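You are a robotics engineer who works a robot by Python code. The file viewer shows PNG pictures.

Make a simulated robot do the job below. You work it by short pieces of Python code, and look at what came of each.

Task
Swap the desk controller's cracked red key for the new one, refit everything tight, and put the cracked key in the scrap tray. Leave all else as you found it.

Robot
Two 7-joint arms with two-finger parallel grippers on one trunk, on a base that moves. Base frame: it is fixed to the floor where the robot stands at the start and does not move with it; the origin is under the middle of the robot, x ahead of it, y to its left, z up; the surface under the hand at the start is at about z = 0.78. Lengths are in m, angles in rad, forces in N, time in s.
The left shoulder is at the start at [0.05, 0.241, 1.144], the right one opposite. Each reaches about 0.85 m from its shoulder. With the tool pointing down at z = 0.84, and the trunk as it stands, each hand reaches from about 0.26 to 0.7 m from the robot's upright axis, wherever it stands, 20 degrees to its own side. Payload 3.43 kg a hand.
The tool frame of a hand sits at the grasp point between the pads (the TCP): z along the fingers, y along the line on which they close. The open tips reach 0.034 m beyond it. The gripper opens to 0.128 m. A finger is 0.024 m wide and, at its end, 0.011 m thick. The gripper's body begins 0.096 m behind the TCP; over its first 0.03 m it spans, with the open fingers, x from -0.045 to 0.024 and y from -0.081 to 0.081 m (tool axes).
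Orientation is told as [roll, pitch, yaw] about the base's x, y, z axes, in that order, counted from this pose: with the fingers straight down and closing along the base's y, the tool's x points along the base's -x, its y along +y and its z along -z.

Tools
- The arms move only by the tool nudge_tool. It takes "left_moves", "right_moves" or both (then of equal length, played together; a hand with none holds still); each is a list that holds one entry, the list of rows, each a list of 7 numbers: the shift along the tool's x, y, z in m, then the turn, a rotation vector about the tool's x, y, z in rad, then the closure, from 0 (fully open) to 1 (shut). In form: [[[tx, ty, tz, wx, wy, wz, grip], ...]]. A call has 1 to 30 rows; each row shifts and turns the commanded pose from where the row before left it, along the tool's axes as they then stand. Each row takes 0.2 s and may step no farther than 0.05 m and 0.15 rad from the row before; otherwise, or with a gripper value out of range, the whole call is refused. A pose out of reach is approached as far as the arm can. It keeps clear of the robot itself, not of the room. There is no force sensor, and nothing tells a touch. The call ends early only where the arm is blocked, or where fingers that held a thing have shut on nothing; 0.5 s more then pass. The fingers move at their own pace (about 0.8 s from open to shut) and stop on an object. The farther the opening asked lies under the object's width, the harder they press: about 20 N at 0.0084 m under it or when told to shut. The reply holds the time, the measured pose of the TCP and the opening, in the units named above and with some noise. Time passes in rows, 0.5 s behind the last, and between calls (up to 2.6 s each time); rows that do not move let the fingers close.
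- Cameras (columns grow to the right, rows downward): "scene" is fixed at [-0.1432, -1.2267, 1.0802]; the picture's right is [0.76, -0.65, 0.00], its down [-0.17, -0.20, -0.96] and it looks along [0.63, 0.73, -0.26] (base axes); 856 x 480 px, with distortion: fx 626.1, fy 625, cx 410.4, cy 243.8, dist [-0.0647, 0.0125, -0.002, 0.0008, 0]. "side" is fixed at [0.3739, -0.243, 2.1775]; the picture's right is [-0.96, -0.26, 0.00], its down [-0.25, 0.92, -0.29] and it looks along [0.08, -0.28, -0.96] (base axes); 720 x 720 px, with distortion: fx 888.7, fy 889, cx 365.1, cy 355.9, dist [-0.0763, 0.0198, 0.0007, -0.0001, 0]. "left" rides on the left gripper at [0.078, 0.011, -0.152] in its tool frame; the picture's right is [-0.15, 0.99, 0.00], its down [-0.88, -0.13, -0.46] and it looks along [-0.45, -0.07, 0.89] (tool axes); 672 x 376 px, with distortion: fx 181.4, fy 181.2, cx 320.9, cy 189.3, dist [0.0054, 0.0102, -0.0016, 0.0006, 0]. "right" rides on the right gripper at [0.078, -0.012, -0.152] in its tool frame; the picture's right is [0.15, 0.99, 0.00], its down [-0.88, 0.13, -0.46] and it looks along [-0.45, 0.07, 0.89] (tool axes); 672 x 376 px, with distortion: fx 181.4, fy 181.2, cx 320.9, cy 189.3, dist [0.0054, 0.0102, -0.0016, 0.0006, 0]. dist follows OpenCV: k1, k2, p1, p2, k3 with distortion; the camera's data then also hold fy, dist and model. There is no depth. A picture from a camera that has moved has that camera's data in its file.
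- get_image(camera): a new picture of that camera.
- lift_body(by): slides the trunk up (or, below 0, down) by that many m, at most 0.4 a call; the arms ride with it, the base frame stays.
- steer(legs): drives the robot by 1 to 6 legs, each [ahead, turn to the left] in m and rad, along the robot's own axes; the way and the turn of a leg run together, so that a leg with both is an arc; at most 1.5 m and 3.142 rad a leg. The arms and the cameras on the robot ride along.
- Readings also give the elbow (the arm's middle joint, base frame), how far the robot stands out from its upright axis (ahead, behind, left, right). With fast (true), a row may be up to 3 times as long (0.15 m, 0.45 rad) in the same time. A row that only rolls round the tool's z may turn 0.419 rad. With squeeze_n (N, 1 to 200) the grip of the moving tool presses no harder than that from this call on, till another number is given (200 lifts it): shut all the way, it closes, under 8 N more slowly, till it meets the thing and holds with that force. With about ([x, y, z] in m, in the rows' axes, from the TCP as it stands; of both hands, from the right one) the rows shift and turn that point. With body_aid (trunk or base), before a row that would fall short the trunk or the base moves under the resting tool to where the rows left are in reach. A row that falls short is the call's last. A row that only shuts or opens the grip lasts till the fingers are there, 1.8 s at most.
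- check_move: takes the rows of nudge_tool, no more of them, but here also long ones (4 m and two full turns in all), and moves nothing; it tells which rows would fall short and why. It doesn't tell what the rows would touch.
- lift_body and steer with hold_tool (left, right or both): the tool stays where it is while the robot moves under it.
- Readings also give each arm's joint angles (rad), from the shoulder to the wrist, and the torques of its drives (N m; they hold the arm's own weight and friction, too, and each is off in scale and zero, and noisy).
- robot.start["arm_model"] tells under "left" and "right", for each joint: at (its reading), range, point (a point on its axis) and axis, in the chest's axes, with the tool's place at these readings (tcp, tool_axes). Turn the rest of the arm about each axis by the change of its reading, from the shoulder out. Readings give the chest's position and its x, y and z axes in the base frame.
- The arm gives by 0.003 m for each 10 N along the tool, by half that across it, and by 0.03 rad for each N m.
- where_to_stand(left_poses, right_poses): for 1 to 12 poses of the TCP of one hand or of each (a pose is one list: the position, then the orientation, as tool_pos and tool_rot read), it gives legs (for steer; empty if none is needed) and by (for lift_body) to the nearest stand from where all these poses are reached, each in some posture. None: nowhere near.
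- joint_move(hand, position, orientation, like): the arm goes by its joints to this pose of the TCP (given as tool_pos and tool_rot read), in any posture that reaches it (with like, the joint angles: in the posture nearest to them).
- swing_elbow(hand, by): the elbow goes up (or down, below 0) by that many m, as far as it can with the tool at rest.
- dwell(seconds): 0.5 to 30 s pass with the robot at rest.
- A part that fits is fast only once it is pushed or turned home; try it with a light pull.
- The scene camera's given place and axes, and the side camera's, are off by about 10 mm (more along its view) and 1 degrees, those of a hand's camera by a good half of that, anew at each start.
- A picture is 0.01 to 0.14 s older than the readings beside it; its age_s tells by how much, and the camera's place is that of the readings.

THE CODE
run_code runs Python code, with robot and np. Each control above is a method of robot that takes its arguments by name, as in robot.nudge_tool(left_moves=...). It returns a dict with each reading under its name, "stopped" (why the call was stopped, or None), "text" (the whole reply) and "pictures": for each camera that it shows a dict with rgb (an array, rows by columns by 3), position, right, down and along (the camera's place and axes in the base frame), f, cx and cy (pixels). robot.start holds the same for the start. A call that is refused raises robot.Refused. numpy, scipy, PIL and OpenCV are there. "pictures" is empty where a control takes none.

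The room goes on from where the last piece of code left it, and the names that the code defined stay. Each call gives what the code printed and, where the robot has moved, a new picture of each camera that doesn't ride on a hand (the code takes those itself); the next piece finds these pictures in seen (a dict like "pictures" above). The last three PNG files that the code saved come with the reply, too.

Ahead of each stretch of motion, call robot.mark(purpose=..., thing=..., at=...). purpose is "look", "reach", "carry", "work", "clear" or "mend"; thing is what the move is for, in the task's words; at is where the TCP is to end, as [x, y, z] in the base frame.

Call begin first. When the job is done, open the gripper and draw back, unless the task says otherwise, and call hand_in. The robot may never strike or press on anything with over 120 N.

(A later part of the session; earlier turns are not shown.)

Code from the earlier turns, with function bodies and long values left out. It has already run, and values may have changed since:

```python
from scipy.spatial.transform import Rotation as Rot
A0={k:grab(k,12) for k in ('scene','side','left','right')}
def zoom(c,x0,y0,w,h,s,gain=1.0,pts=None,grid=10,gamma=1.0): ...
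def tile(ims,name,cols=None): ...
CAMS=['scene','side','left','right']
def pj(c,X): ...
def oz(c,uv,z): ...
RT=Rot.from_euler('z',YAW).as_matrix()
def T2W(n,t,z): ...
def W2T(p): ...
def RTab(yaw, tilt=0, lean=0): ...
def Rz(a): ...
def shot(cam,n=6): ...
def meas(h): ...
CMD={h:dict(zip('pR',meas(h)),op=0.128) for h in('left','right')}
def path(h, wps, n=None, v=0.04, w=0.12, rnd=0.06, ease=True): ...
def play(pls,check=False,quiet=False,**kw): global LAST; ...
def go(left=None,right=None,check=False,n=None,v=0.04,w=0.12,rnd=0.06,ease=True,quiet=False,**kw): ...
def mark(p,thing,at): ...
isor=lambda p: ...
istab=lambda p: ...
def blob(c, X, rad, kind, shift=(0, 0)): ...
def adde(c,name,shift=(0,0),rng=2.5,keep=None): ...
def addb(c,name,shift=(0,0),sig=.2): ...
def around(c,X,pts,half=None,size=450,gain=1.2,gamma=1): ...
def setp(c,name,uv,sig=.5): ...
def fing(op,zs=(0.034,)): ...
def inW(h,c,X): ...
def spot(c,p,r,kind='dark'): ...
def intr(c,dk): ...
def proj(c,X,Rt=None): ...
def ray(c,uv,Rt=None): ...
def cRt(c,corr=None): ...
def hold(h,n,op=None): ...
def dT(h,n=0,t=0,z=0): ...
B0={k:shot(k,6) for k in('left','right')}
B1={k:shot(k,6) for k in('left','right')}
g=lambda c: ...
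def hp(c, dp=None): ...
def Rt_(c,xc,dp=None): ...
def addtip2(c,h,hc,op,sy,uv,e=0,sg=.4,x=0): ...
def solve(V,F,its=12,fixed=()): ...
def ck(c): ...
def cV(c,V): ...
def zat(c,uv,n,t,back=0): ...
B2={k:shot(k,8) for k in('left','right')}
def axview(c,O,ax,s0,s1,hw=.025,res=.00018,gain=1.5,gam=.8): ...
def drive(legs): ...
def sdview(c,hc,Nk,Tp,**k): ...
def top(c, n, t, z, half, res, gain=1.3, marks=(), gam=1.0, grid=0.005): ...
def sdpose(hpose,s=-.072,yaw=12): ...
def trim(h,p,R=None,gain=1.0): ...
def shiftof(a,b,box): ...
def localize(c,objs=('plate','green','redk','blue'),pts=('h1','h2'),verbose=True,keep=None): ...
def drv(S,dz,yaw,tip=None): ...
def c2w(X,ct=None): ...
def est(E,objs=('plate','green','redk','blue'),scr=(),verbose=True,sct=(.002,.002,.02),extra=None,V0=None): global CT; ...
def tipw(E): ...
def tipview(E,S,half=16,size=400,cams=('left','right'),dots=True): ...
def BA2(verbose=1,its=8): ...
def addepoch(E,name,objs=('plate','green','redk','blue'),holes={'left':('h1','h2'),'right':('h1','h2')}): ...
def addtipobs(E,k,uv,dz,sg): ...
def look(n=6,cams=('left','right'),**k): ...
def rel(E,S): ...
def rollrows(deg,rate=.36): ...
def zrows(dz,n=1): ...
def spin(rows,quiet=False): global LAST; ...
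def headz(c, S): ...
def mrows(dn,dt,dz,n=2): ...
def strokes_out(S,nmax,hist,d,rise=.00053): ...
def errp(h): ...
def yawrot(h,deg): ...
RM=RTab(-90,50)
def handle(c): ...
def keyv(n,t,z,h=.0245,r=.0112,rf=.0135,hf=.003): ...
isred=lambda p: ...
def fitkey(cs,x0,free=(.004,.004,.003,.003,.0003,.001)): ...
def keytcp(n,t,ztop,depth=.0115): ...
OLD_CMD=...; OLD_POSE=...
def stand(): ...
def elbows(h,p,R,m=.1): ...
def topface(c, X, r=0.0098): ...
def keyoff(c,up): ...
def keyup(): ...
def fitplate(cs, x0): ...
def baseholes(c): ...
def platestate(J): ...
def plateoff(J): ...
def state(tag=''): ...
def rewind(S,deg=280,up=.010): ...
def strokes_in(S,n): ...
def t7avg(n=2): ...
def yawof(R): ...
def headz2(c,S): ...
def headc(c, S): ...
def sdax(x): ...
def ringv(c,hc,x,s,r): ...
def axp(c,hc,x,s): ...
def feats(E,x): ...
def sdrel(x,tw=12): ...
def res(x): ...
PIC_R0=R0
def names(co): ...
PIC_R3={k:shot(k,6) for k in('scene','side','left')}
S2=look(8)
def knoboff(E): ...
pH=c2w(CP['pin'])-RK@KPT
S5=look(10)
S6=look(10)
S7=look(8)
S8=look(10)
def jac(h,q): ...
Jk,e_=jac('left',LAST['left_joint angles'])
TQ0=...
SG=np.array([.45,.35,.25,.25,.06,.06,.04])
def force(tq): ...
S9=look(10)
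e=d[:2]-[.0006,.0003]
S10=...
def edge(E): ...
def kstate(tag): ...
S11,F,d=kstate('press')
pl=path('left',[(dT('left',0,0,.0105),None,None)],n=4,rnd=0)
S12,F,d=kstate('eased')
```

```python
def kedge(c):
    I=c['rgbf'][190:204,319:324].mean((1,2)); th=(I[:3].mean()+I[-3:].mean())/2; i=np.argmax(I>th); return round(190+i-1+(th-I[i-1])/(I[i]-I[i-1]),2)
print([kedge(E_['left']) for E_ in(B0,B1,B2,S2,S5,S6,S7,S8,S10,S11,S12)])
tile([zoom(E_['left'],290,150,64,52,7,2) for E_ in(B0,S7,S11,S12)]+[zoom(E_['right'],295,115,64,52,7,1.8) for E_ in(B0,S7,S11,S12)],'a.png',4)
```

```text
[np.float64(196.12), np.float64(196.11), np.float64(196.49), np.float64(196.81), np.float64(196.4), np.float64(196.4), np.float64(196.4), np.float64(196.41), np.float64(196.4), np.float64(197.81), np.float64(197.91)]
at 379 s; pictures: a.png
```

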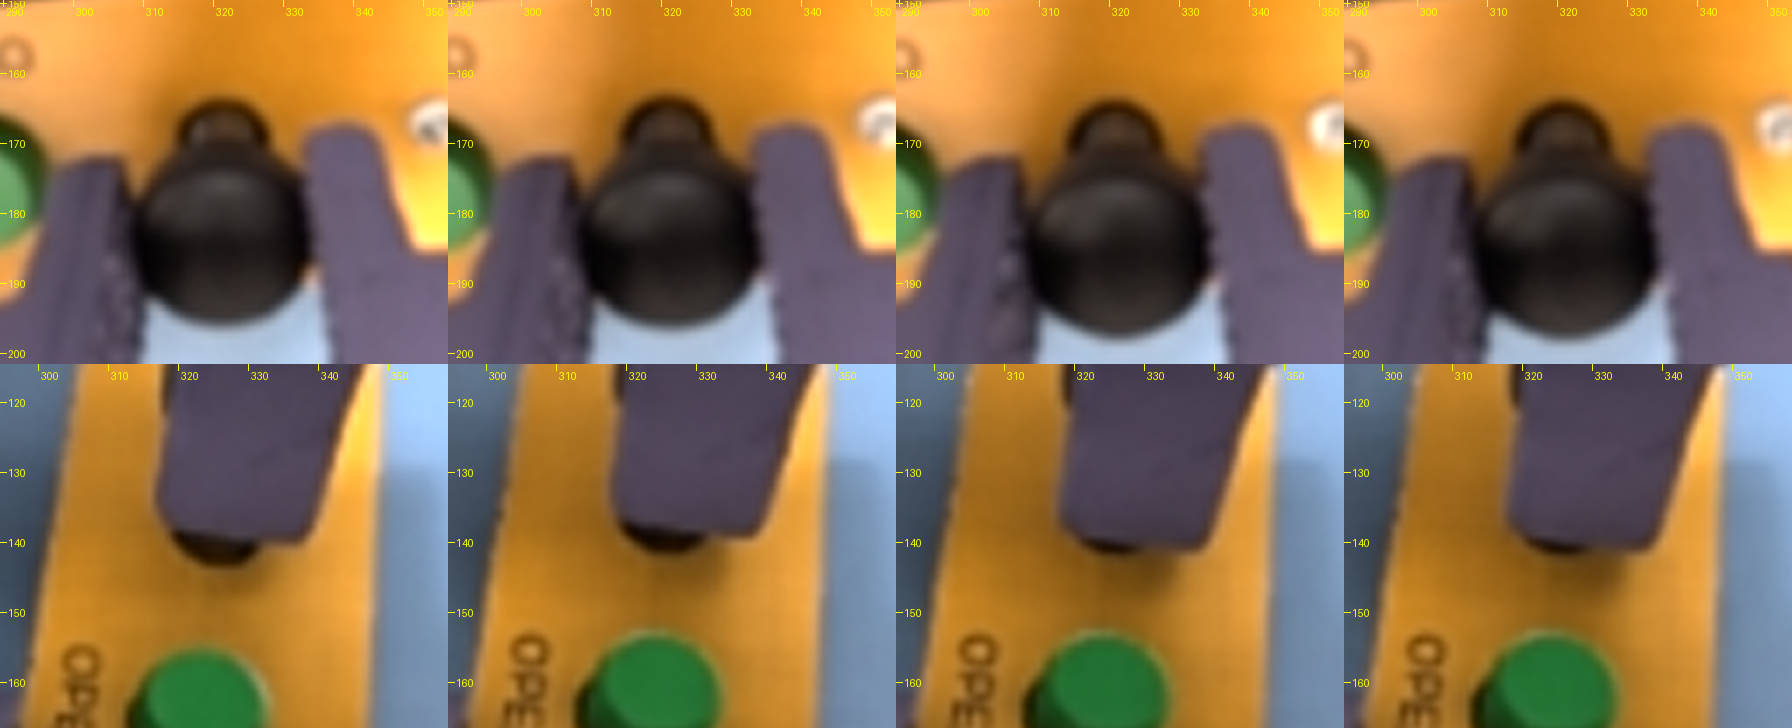

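```python
play({'left':[(dT('left',0,0,.0009),CMD['left']['R'],.012)]},quiet=True); S13,F,d=kstate('pull'); print(kedge(S13['left']))
```

```text
pull z 0.8668 err 3.5 F [-1.1 -0.6  3.9] edge 140.94 knob - home mm [ 0.95  0.41 -4.65] axis [ 0.8 -2.6] tq [13.6, -0.63, 7.97, 0.72, 0.02, -0.19, 0.05]
197.91
at 380 s; pictures: scene, side
```

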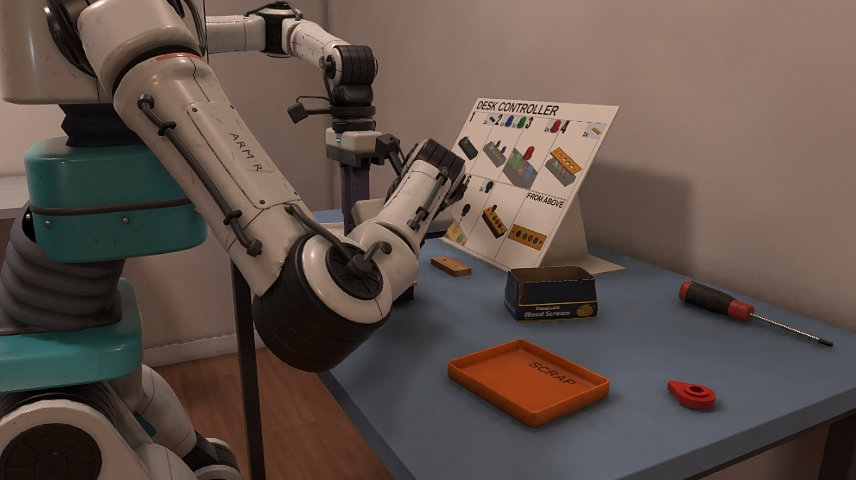

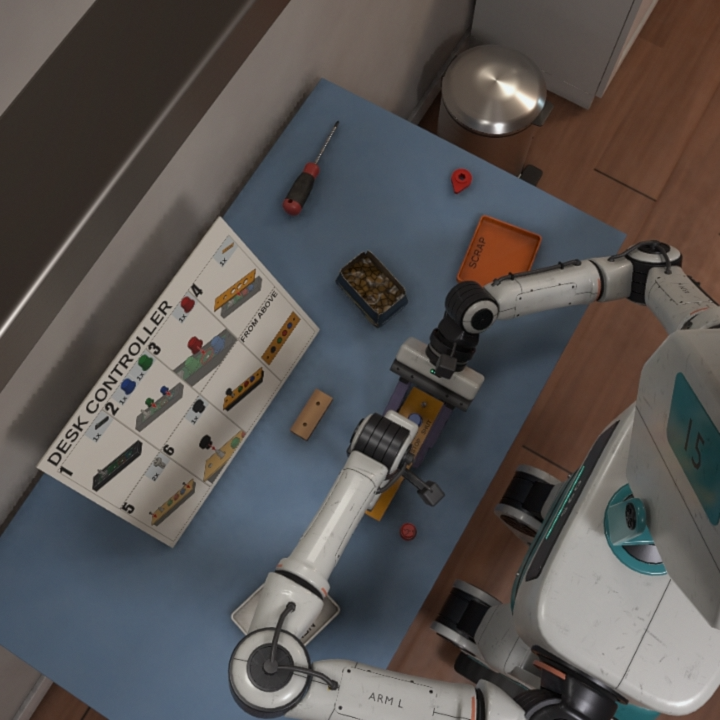

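```python
play({'left':[(dT('left',0,0,.0008),CMD['left']['R'],.012)]},quiet=True); S14,F,d=kstate('pull'); print(kedge(S14['left']))
tile([zoom(E_['left'],290,150,64,52,7,2) for E_ in(S11,S13,S14)]+[zoom(E_['right'],295,115,64,52,7,1.8) for E_ in(S11,S13,S14)],'a.png',3)
```

```text
pull z 0.8670 err 3.0 F [-1.7 -0.9  5.4] edge 140.87 knob - home mm [ 0.89  0.14 -4.45] axis [ 1.7 -0.6] tq [14.79, -1.61, 8.13, 0.05, 0.21, -0.23, 0.05]
197.89
at 380 s; pictures: scene, side, a.png
```

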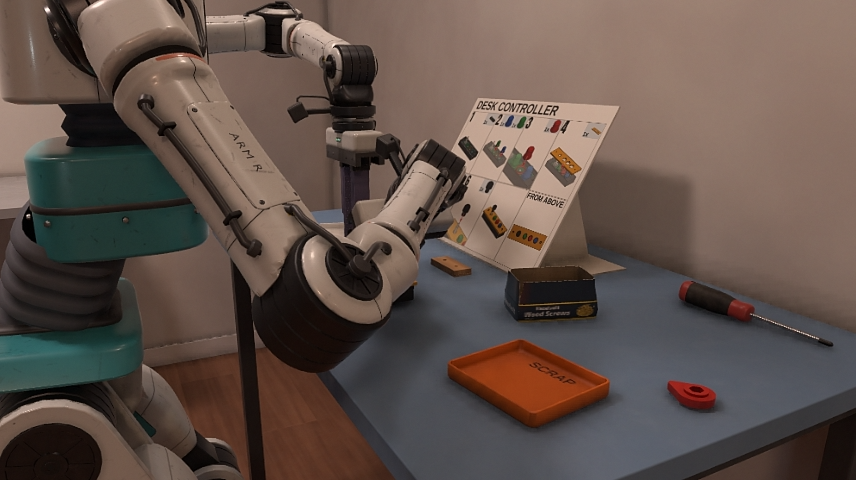

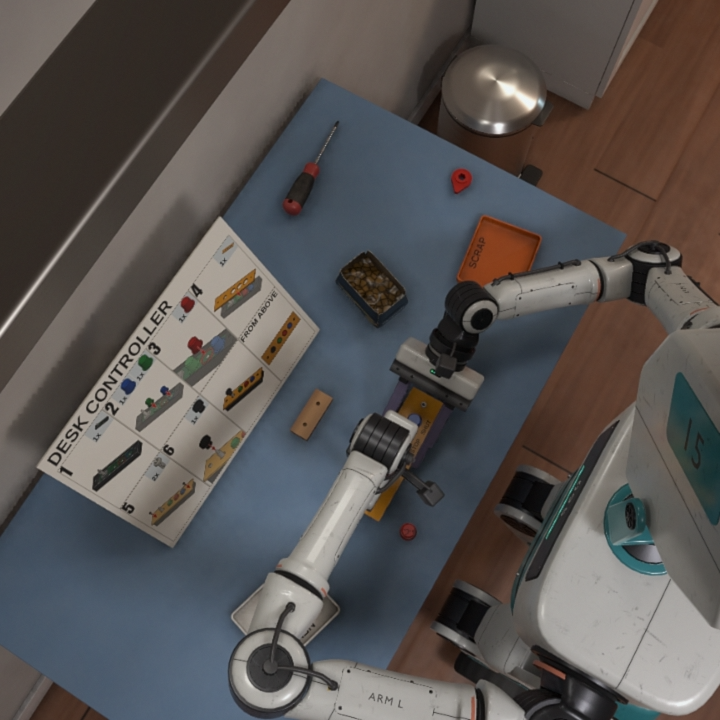

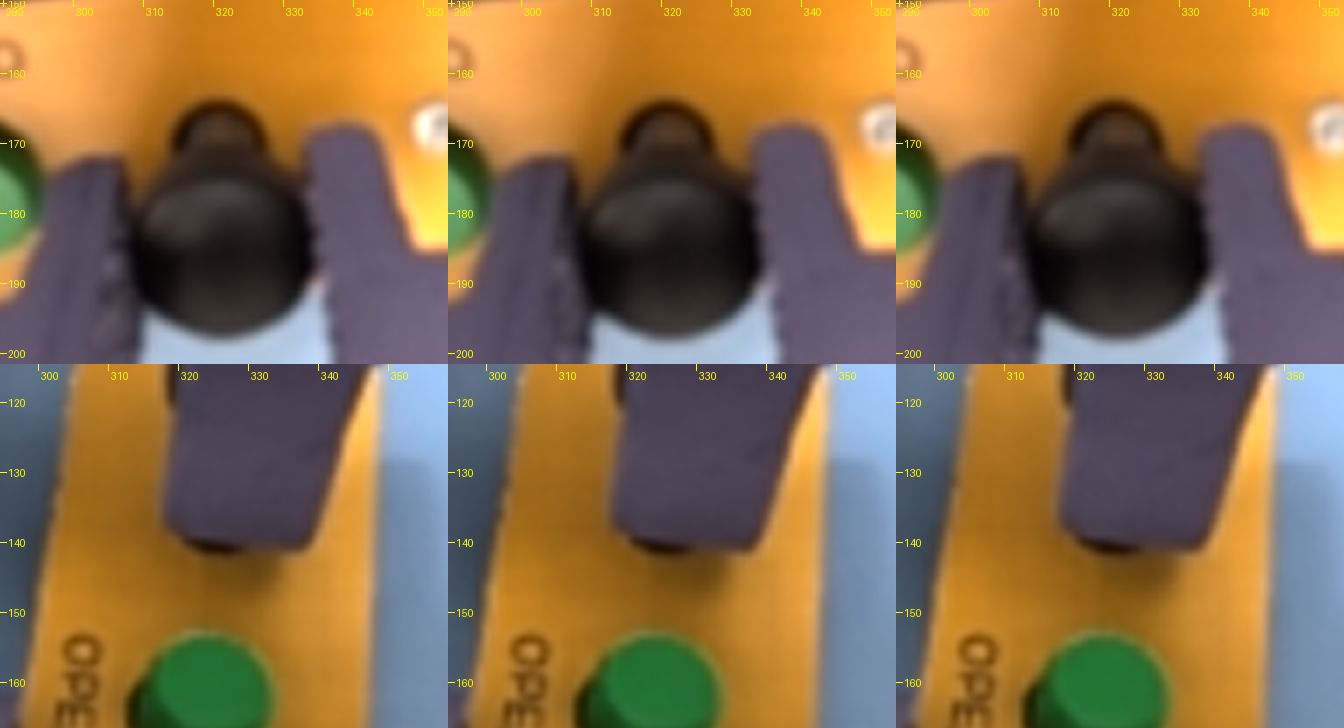

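```python
pPark=T2W(.50,-.17,1.04)
mark('clear','knob',pPark)
p_=dT('left',0,0,-.0025)
play({'left':[(p_,CMD['left']['R'],.012),(p_,CMD['left']['R'],.046)]})
play({'right':hold('right',1,.076)})
print(W2T(OLD_POSE[0]),W2T(OLD_CMD['p']),W2T(oz(PIC_R0['side'],(408,531.5),.802)))
if LAST['left_opening']>.04 and LAST['right_opening']>.07:
    pO,_=trim('right',OLD_POSE[0]); pO=pO+T2W(.002,0,0)
    pA=pO-RM[:,2]*.035+[0,0,.006]
    L=[(dT('left',0,0,.05),None,None),(pPark,None,.06)]
    Rr=[(dT('right',0,-.008,.036),None,None),(T2W(W2T(pO)[0]+.006,-.395,.864),RM,.045),(pA,None,.042)]
    pr=path('right',Rr,v=.022,rnd=.04); pr+=pr[-1:]
    pl=path('left',L,n=len(pr)-1,rnd=.04); pl+=pl[-1:]
    print([tuple(map(float,W2T(p+R@[0,0,.034]).round(3))) for p,R,_ in pr])
    r=play({'left':pl,'right':pr},check=True)
    if 'every row' in r['text']:
        mark('reach','cracked red key',pO); play({'left':pl,'right':pr})
        U0=look(6)
        Xk=OLD_POSE[0]+OLD_POSE[1]@np.array([0,0,.0]); 
        tile([zoom(U0['right'],260,90,170,140,5,1.4,pj(U0['right'],[T2W(.446,-.290,.802)])),zoom(U0['left'],190,70,170,140,5,1.4)],'a.png')
```

```text
t 381.0 stopped None chest [0.0456, -0.4046, 1.1442]
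left T [ 0.5242 -0.3328  0.8672] err mm [ 1.05 -1.54  5.64] mrad [-2.6 -3.1  1. ] open 0.0462
   q [1.684, 0.374, -1.826, 1.925, -1.546, 1.33, -1.607] tq [13.41, -0.51, 6.94, 0.17, -0.14, 0.02, 0.06]
t 381.8 stopped None chest [0.0456, -0.4045, 1.1442]
right T [ 0.5222 -0.4119  0.8277] err mm [ 4.6  -1.87  0.75] mrad [-2.1  6.6 -0.9] open 0.0755
   q [0.426, 0.674, -0.716, 1.997, 1.395, -1.159, 2.351] tq [8.33, 1.86, 4.7, 4.4, 0.51, 0.59, 0.03]
[ 0.4458 -0.3088  0.8227] [ 0.4498 -0.3113  0.8209] [ 0.4457 -0.2892  0.802 ]
[(0.518, -0.386, 0.814), (0.518, -0.39, 0.831), (0.509, -0.389, 0.841), (0.49, -0.383, 0.842), (0.471, -0.376, 0.842), (0.453, -0.37, 0.842), (0.448, -0.353, 0.839), (0.446, -0.334, 0.834), (0.444, -0.316, 0.831), (0.443, -0.308, 0.829), (0.443, -0.308, 0.829)]
11 rows: every row is in reach
t 384.3 stopped None chest [0.0456, -0.4046, 1.1438]
left T [ 0.4997 -0.1687  1.0438] err mm [-0.29  1.26  3.77] mrad [-5.8 -3.7 -0. ] open 0.0594
   q [2.026, 0.941, -1.604, 2.129, -1.162, 1.702, -1.932] tq [10.17, -3.29, 5.49, -1.7, -0.08, 0.13, 0.16]
right T [ 0.4465 -0.3341  0.8504] err mm [ 3.27 -0.35 -0.09] mrad [-2.   2.9 -1.3] open 0.0438
   q [0.393, 0.531, -0.86, 2.234, 1.066, -1.192, 2.716] tq [6.42, 0.45, 3.85, 4.96, 0.36, 0.84, 0.01]
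CT [ 0.5227 -0.3842  0.0095] {'left': array([-0.9,  0.2, -1.3, -1. , -0.5,  0.4]), 'right': array([-0.1,  0.4,  0.4,  0.4, -0.2, -0.1])}
at 384 s; pictures: scene, side, a.png
```

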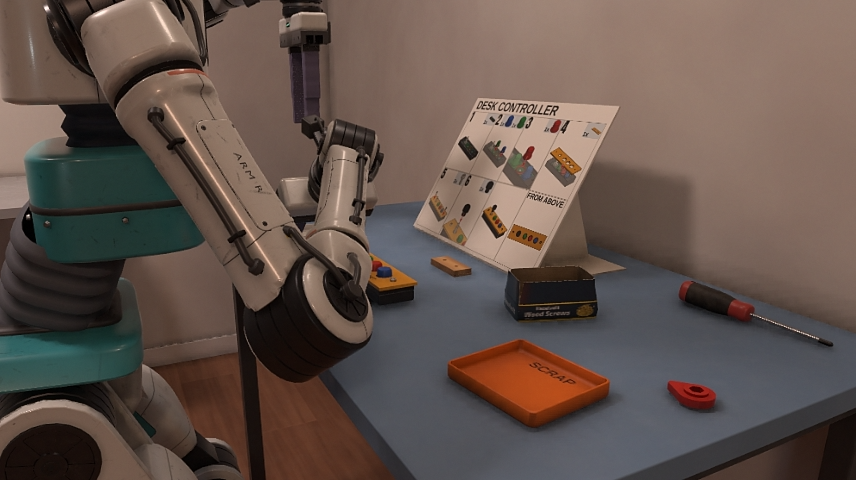

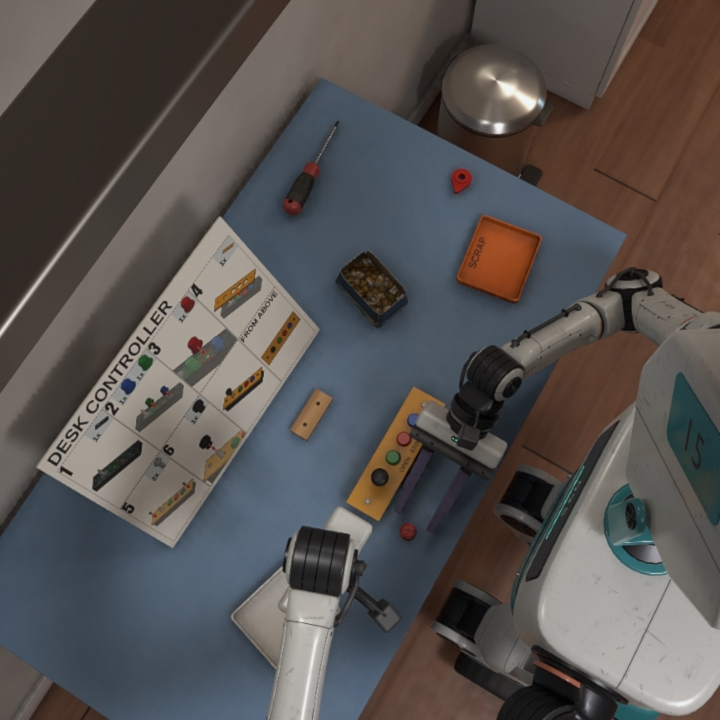

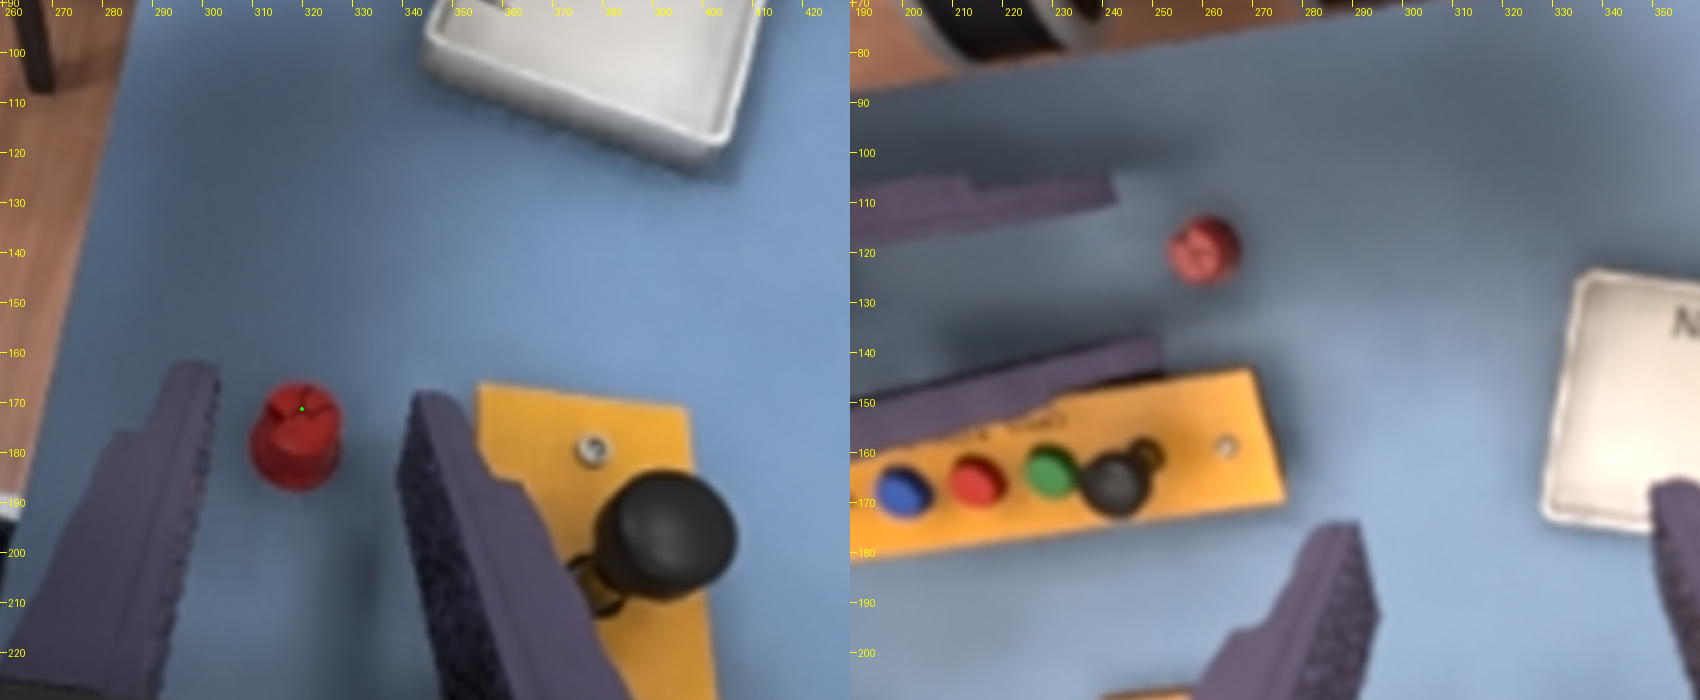

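```python
pO,_=trim('right',OLD_POSE[0]+T2W(0,0,-.0015))
pr=path('right',[(pO,None,.040)],n=4); pr+=[(pO,CMD['right']['R'],.040),(pO,CMD['right']['R'],.010)]
play({'right':pr})
U1={k:shot(k,4) for k in('right','left')}; KEY_PICK=meas('right'); KEY_CMD=dict(CMD['right'])
tile([zoom(U1['right'],270,130,110,90,6,1.4),zoom(U1['left'],200,80,110,90,6,1.4)],'a.png')
c=PIC_R3['side']; print([W2T(oz(c,uv,.80)).round(3) for uv in((482,214),(544,235),(517,303),(455,279))])
```

```text
t 386.2 stopped None chest [0.0456, -0.4045, 1.1438]
right T [ 0.4486 -0.3098  0.8213] err mm [ 5.99 -1.35 -0.01] mrad [-1.7  4.1 -3.5] open 0.0094
   q [0.367, 0.464, -0.918, 2.143, 0.993, -1.145, 2.679] tq [7.01, -1.31, 3.61, 5.18, 0.33, 0.73, 0.02]
[array([ 0.603, -0.817,  0.8  ]), array([ 0.494, -0.836,  0.8  ]), array([ 0.476, -0.704,  0.8  ]), array([ 0.585, -0.689,  0.8  ])]
at 386 s; pictures: scene, side, a.png
```

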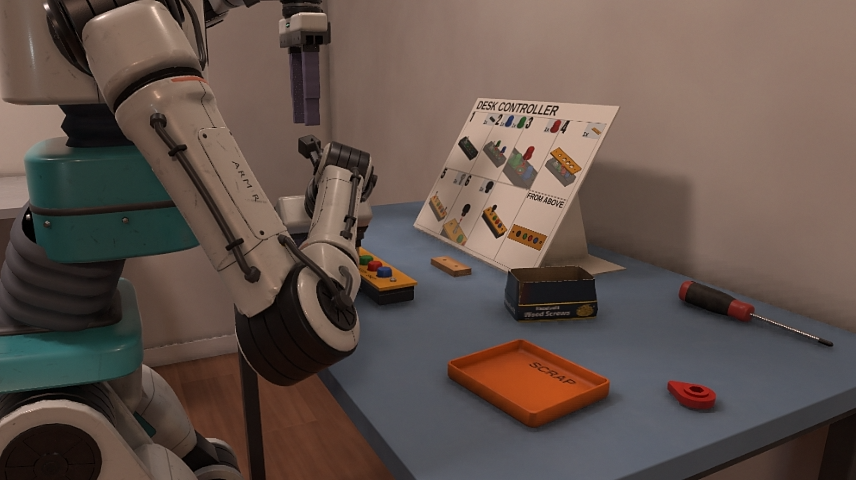

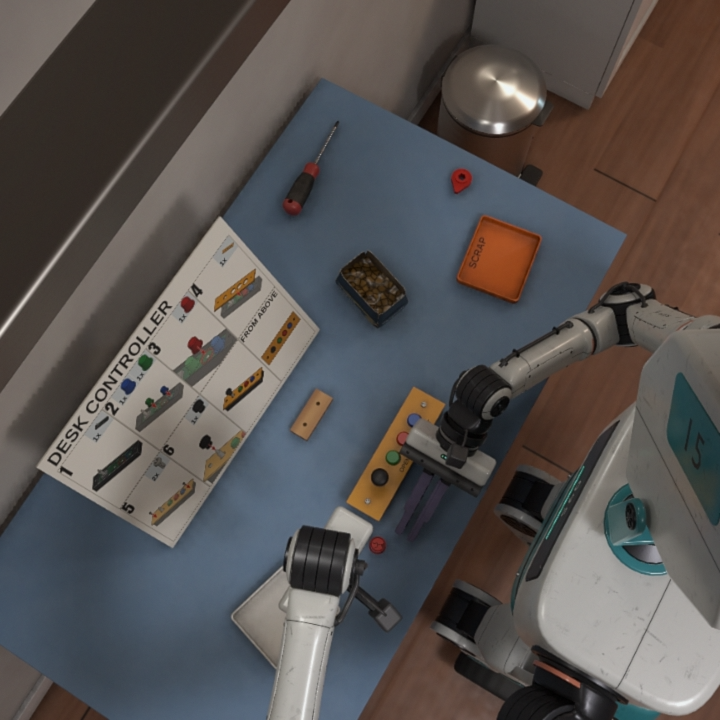

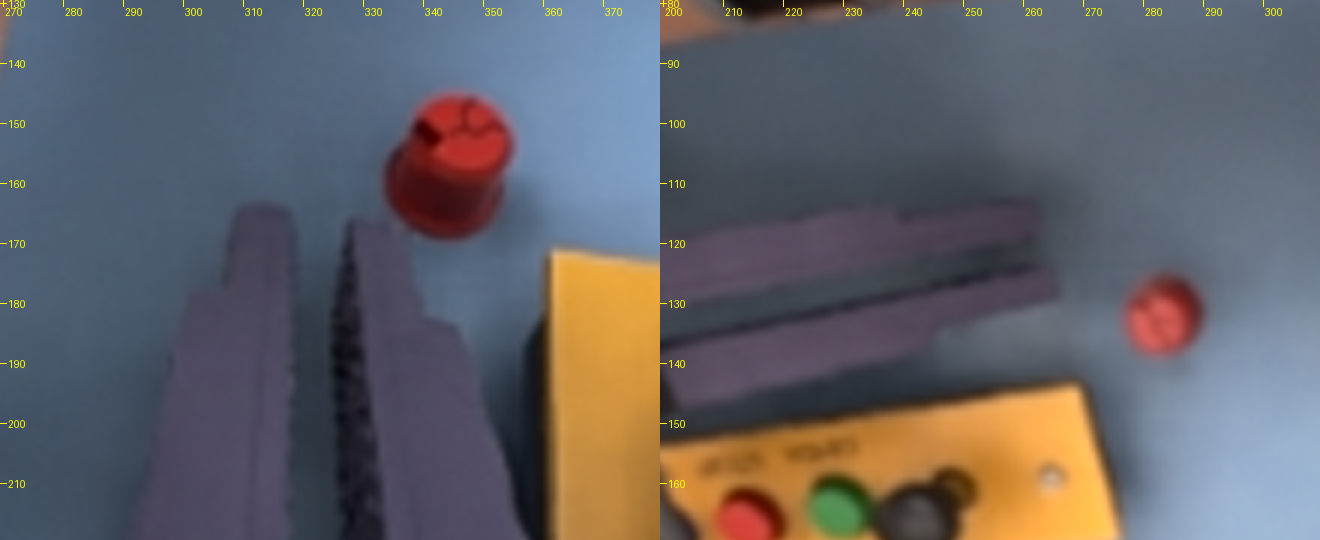

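```python
print(LAST['text'])
U1=look(8,cams=('left','right','side'))
ps=[W2T(oz(U1['right'],(346.3,151.2),.802)),W2T(oz(U1['left'],(282.2,132.8),.802)),W2T(oz(U1['side'],(377.3,545),.802))]; print(ps)
KY=np.mean(ps,0)
for yw,tl in((-45,0),(-45,15),(-45,25),(-30,10)):
    Rk_=RTab(yw,tl); pk=T2W(KY[0],KY[1],.794)-.027*Rk_[:,2]
    print(yw,tl,W2T(Rk_[:,2]).round(2),W2T(Rk_[:,1]).round(2))
    go(right=[(dT('right',0,.005,.035),None,.04),(pk+[0,0,.045],Rk_,.042),(pk,None,.04)],check=True,v=.025)
```

```text
time_s: 386.2
left_tool_pos: [0.4371, -0.293, 1.0437]
left_tool_rot: [-0.009, -0.002, -0.261]
left_opening: 0.0594
left_joint angles: [2.026, 0.939, -1.606, 2.129, -1.162, 1.702, -1.93]
left_joint torques: [10.08, -2.6, 5.82, -2.08, -0.12, 0.08, 0.11]
left_elbow: [0.3908, 0.0014, 1.2313]
right_tool_pos: [0.3509, -0.4148, 0.8206]
right_tool_rot: [-0.008, 0.871, -1.838]
right_opening: 0.0094
right_joint angles: [0.367, 0.464, -0.918, 2.143, 0.993, -1.145, 2.679]
right_joint torques: [7.01, -1.31, 3.61, 5.18, 0.33, 0.73, 0.02]
right_elbow: [0.1116, -0.7984, 0.8812]
right joints allow a turn about the tool's z of: [0.698, -6.283]
trunk travel left (down, up): [-0.315, 0.086]
robot x, y, heading: [0.0464, -0.4027, -0.256]
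stands out: [0.395, 0.28, 0.539, 0.435]
chest position: [0.0456, -0.4045, 1.1438]
chest axes: [[0.9666, -0.2562, 0.0], [0.2562, 0.9666, 0.0], [0.0, 0.0, 1.0]]
CT [ 0.5234 -0.384   0.0115] {'left': array([-0.6,  0.4, -1.1, -0.6, -0.4,  0.1]), 'right': array([ 0. , -0. ,  0.2, -0.2, -0.4, -0.1])}
[array([ 0.476 , -0.2488,  0.802 ]), array([ 0.4756, -0.2484,  0.802 ]), array([ 0.4757, -0.2478,  0.802 ])]
-45 0 [ 0.  0. -1.] [0.71 0.71 0.  ]
15 rows: right hand would fall short: row 13 (row 13: the arm would meet the other arm; short by 0.01 m and 0.035 rad; the last pose is in reach with the trunk moved by -0.2 m; with body_aid the robot looks for a place from which the rows are in reach)
-45 15 [ 0.    0.26 -0.97] [0.71 0.68 0.18]
13 rows: every row is in reach
-45 25 [-0.    0.42 -0.91] [0.71 0.64 0.3 ]
12 rows: every row is in reach
-30 10 [ 0.    0.17 -0.98] [0.5  0.85 0.15]
15 rows: every row is in reach
at 386 s; pictures: scene, side
```

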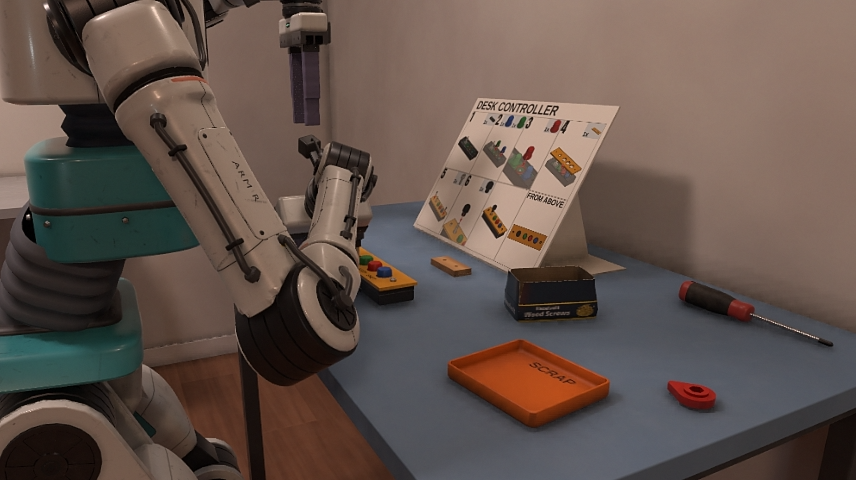

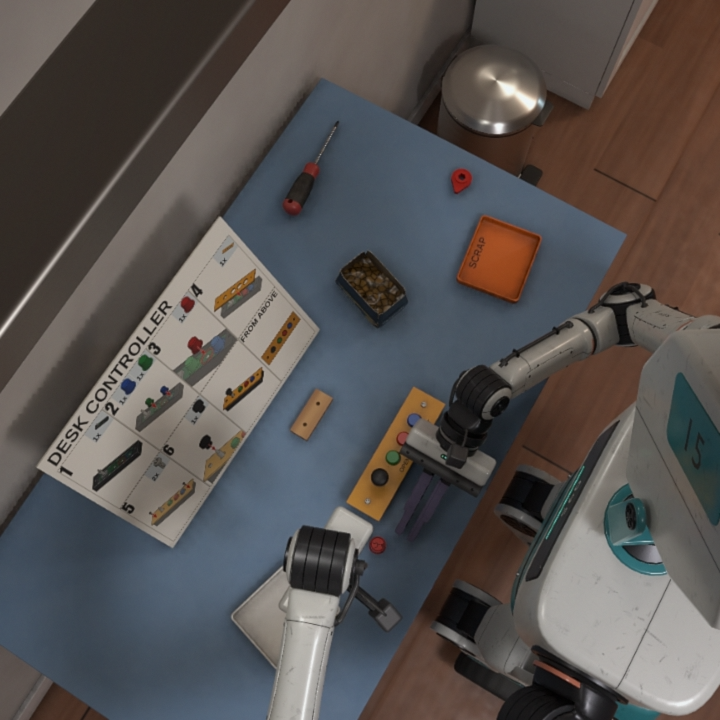

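```python
def RYT(yaw,tilt): return RT@Rz(np.radians(yaw+90))@RT.T@RTab(-90,tilt)
RKY=RYT(-52,20); print(W2T(RKY[:,2]),W2T(RKY[:,1]))
pkm=T2W(KY[0],KY[1],.7965)-.0255*RKY[:,2]; print(W2T(pkm),[W2T(pkm+RKY@[x_,0,.034]).round(4) for x_ in(-.012,.012)])
pkc=pkm-T2W(.004,-.001,0)
Rr=[(dT('right',0,-.002,.035),None,.035),(pkc+[0,0,.036],RKY,.044)]
pr=path('right',Rr,v=.022,w=.12); pr+=pr[-1:]
pl=path('left',[(T2W(.48,-.07,1.04),None,None)],n=7); pl+=pl[-1:]*(len(pr)-7)
r=play({'left':pl,'right':pr},check=True)
if 'every row' in r['text']:
    mark('mend','cracked red key',pkm); play({'left':pl,'right':pr})
    U2=look(6,cams=('right',))
    tile([zoom(U2['right'],240,110,170,140,5,1.4,pj(U2['right'],[T2W(*KY)]))],'a.png')
```

```text
[-0.2106  0.2695 -0.9397] [0.788  0.6157 0.    ]
[ 0.4811 -0.2552  0.8205] [array([ 0.4809, -0.2549,  0.7844]), array([ 0.467 , -0.2372,  0.7926])]
11 rows: every row is in reach
t 388.7 stopped None chest [0.0456, -0.4046, 1.1443]
left T [ 0.4775 -0.0706  1.0421] err mm [-2.46 -0.56  2.15] mrad [-4.  -2.4  0.9] open 0.0594
   q [2.012, 1.274, -1.566, 2.18, -1.208, 1.836, -2.189] tq [7.69, -3.99, 5.92, -1.83, -0.1, 0.18, 0.03]
right T [ 0.481  -0.2537  0.8565] err mm [3.86 0.56 0.01] mrad [-2.7  2.  -0.2] open 0.0425
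   q [0.998, -0.017, -1.168, 1.6, 1.23, -1.695, 2.36] tq [10.96, -3.7, 5.7, 3.64, 0.18, 0.38, 0.07]
CT [ 0.5214 -0.3844  0.0047] {'right': array([ 0. , -0. ,  0.2,  0.3,  0.1,  0.1])}
at 389 s; pictures: scene, side, a.png
```

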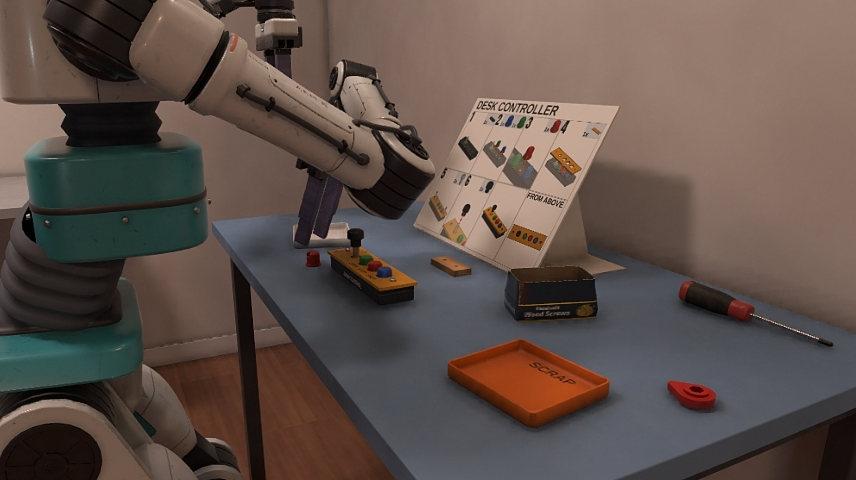

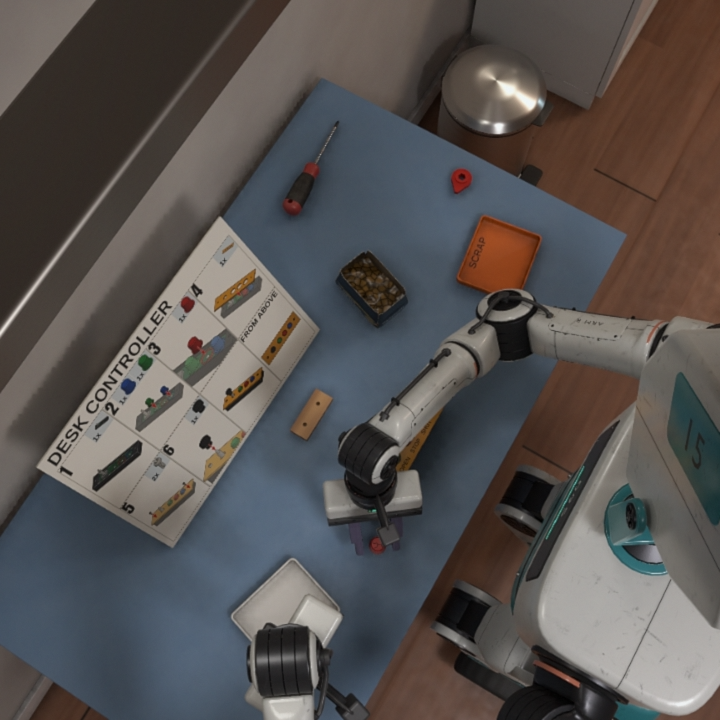

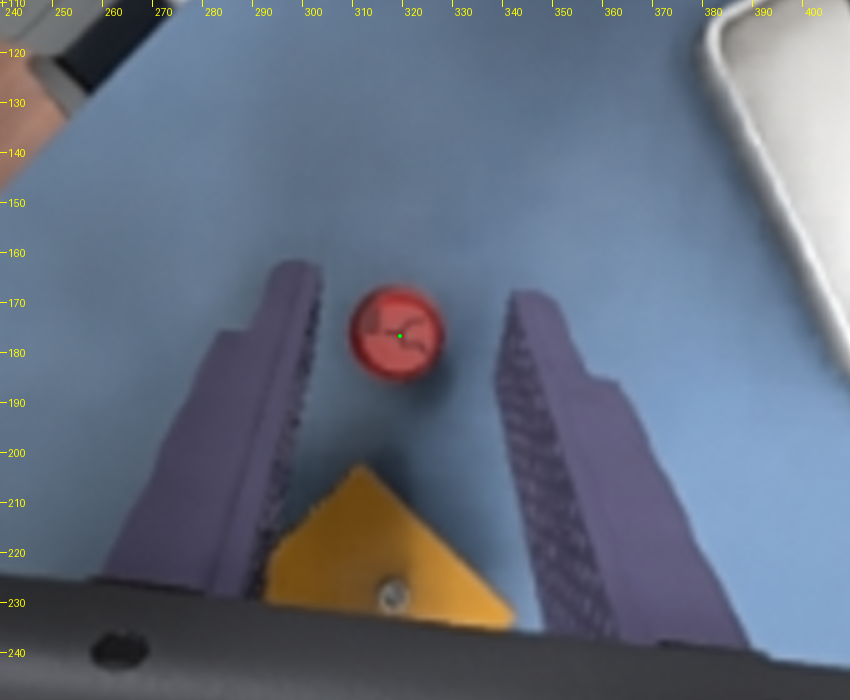

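```python
pO,_=trim('right',pkm+[0,0,.002])
mark('reach','cracked red key',pkm)
pr=path('right',[(pO,None,.038)],n=4)
play({'right':pr})
U3=shot('right',3); q_=pj(U3,[T2W(*KY)])[0]; col=U3['rgbf'][int(q_[1])-5:int(q_[1])+6,int(q_[0])-5:int(q_[0])+6].mean((0,1)); print(q_,col)
if col[0]>1.5*col[2]:
    play({'right':hold('right',1,.010)})
U4={k:shot(k,4) for k in('right','scene')}; KEY_PICK=meas('right'); KEY_CMD=dict(CMD['right'])
tile([zoom(U3,270,130,110,90,5,1.4),zoom(U4['right'],270,130,110,90,5,1.4),zoom(U4['scene'],280,210,110,90,5,1.6)],'a.png')
```

```text
t 390.1 stopped None chest [0.0456, -0.4045, 1.1443]
right T [ 0.4838 -0.2551  0.8237] err mm [6.53 0.64 1.3 ] mrad [-2.6  3.  -0.8] open 0.0385
   q [0.948, -0.003, -1.204, 1.569, 1.185, -1.639, 2.313] tq [10.92, -4.22, 5.37, 3.93, 0.24, 0.3, 0.06]
[320.2151 175.7918] [102.6198  54.8567  54.5895]
t 390.9 stopped None chest [0.0456, -0.4045, 1.1443]
right T [ 0.4838 -0.2551  0.8238] err mm [6.54 0.63 1.3 ] mrad [-2.7  3.  -0.8] open 0.0209
   q [0.948, -0.003, -1.204, 1.569, 1.185, -1.639, 2.313] tq [11.33, -4.29, 5.37, 3.56, 0.26, 0.27, 0.02]
at 391 s; pictures: scene, side, a.png
```

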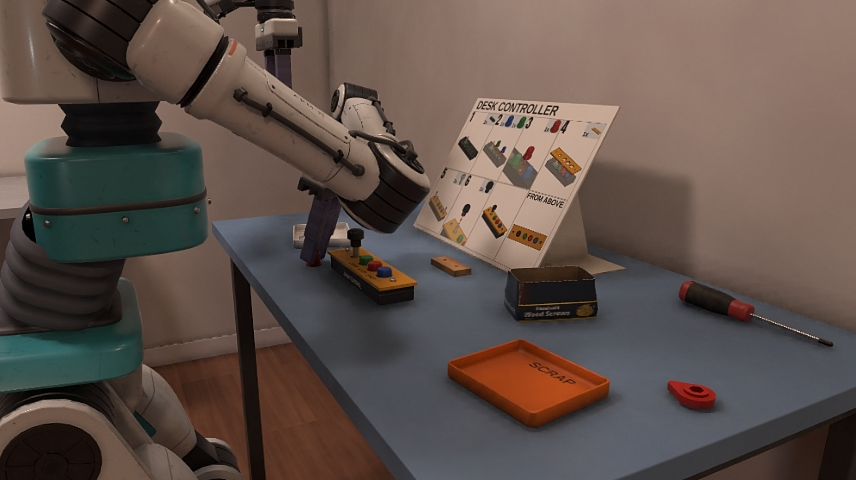

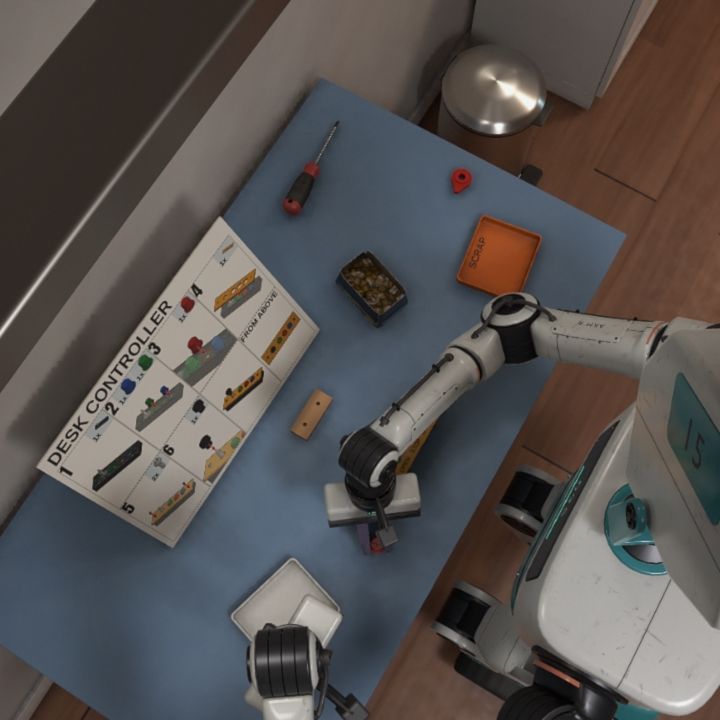

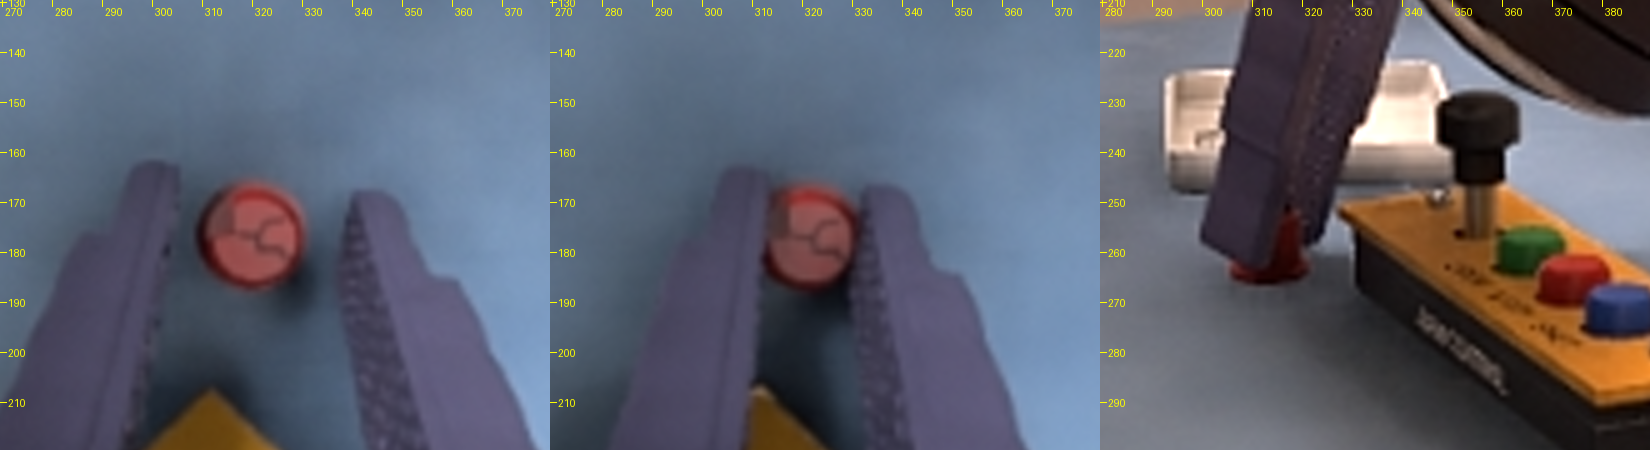

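```python
KB_=KEY_PICK[1].T@(T2W(KY[0]+.0012,KY[1]+.001,.780)-KEY_PICK[0])   # key's bottom in the tool frame
RTR=RYT(-82,20); pT=T2W(.538,-.760,.783)-RTR@KB_; print(W2T(pT))
mark('carry','cracked red key',pT)
Rr=[(dT('right',-.003,0,.10),None,None),(pT+T2W(-.005,.03,.085),RTR,None),(pT+T2W(0,0,.045),None,None),(pT+T2W(0,0,.006),None,None)]
pr=path('right',Rr,v=.036,rnd=.04)
print([tuple(map(float,W2T(p+R@KB_).round(3))) for p,R,_ in pr])
r=play({'right':pr},check=True)
if 'every row' in r['text']:
    play({'right':pr})
    U5={k:shot(k,4) for k in('right','scene')}; Rh,th=hp(U5['right']); print(W2T(Rh@KB_+th))
    tile([zoom(U5['right'],230,90,190,150,4,1.3),zoom(U5['scene'],435,290,190,150,4,1.5)],'a.png')
```

```text
[ 0.5399 -0.7702  0.8267]
[(0.47, -0.248, 0.794), (0.469, -0.248, 0.825), (0.468, -0.249, 0.859), (0.47, -0.264, 0.877), (0.474, -0.297, 0.878), (0.479, -0.331, 0.877), (0.483, -0.365, 0.876), (0.488, -0.398, 0.875), (0.492, -0.432, 0.875), (0.497, -0.466, 0.874), (0.502, -0.5, 0.873), (0.506, -0.534, 0.872), (0.511, -0.568, 0.872), (0.516, -0.602, 0.871), (0.52, -0.636, 0.87), (0.525, -0.67, 0.869), (0.529, -0.704, 0.868), (0.534, -0.734, 0.859), (0.537, -0.753, 0.833), (0.538, -0.76, 0.804), (0.538, -0.76, 0.789)]
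21 rows: every row is in reach
t 395.8 stopped None chest [0.0452, -0.4045, 1.1444]
right T [ 0.5416 -0.7713  0.833 ] err mm [ 1.75 -1.07  0.24] mrad [-1.8  2.3 -2. ] open 0.0209
   q [0.62, 1.335, -0.742, 1.705, 1.712, -1.445, 1.689] tq [7.1, 9.08, 6.83, 1.23, 0.46, 0.15, -0.01]
[ 0.5397 -0.7611  0.7892]
at 396 s; pictures: scene, side, a.png
```

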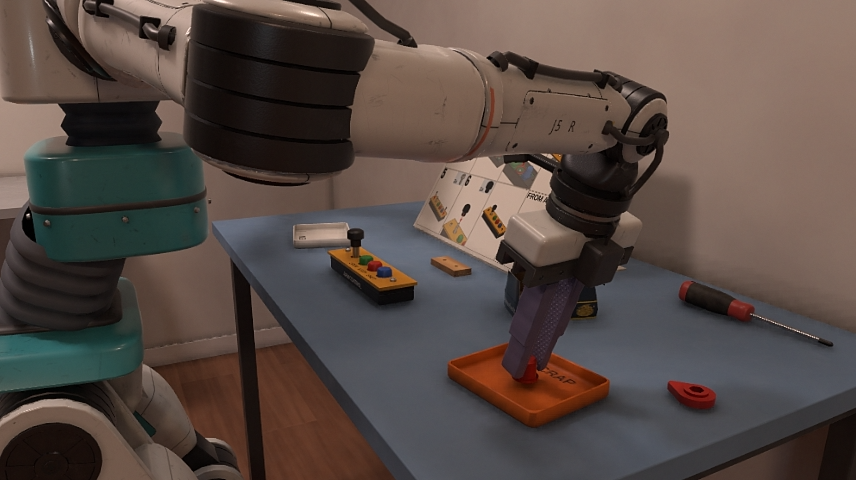

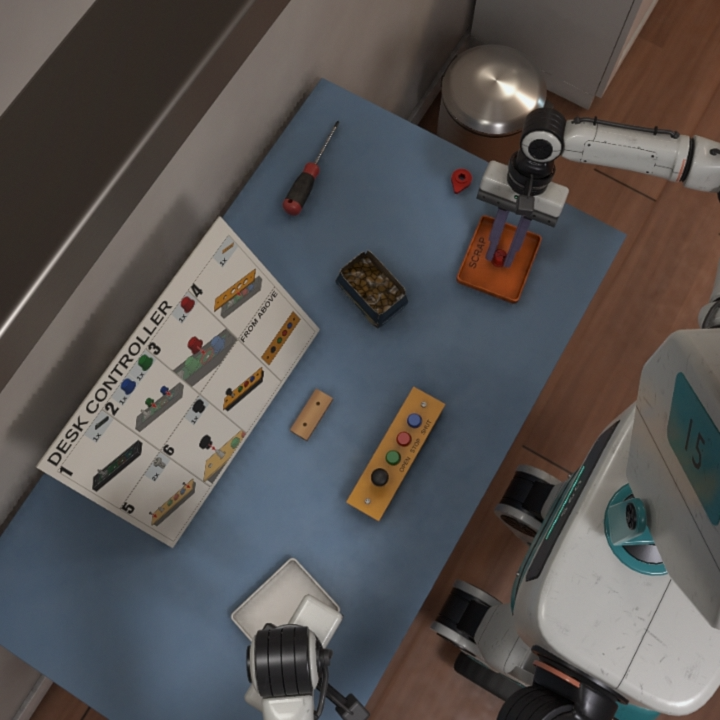

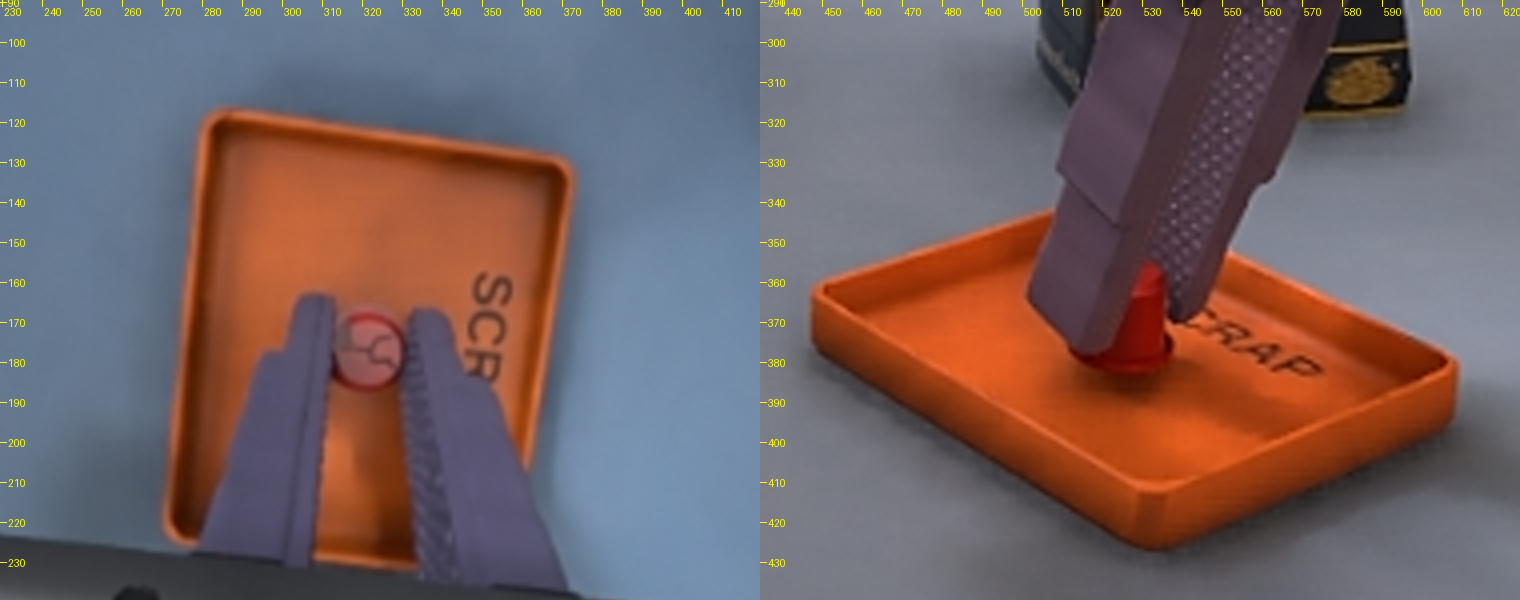

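```python
go(right=[(dT('right',0,0,-.0065),None,None)],n=3)
pE=T2W(.49,-.76,1.0)
mark('clear','cracked red key',pE)
play({'right':hold('right',1,.044)})
go(right=[(dT('right',0,0,.06),None,None),(pE,None,.06)],v=.033)
V1={k:shot(k,10) for k in CAMS}
tile([zoom(E_['scene'],322,222,100,88,9,1.7) for E_ in(A0,V1)],'a.png',2)
tile([zoom(E_['side'],0,60,660,660,1.45,1.2,grid=0) for E_ in(A0,V1)],'b.png',2)
tile([zoom(V1['scene'],435,290,190,150,4,1.5),zoom(V1['side'],340,378,112,150,4,1.5)],'c.png',2)
```

```text
t 396.6 stopped None chest [0.0452, -0.4046, 1.1444]
right T [ 0.5422 -0.7708  0.8272] err mm [ 2.38 -0.58  0.94] mrad [-1.8  2.2 -1.1] open 0.0209
   q [0.613, 1.326, -0.745, 1.695, 1.705, -1.435, 1.682] tq [7.28, 8.62, 6.54, 1.48, 0.33, 0.12, 0.04]
t 397.4 stopped None chest [0.0452, -0.4045, 1.1444]
right T [ 0.5421 -0.7707  0.8271] err mm [ 2.26 -0.52  0.85] mrad [-1.8  2.2 -1.1] open 0.0437
   q [0.611, 1.326, -0.745, 1.695, 1.705, -1.435, 1.682] tq [7.63, 8.93, 6.6, 1.4, 0.37, 0.06, 0.03]
t 399.4 stopped None chest [0.0452, -0.4046, 1.1444]
right T [ 0.4966 -0.7601  1.0008] err mm [ 6.58 -0.12  0.8 ] mrad [-4.4  5.2  1.1] open 0.0603
   q [0.833, 1.504, -0.543, 1.901, 1.969, -1.768, 1.895] tq [6.32, 6.82, 6.05, -0.24, 0.31, 0.07, -0.02]
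at 399 s; pictures: scene, side, a.png, b.png, c.png
```

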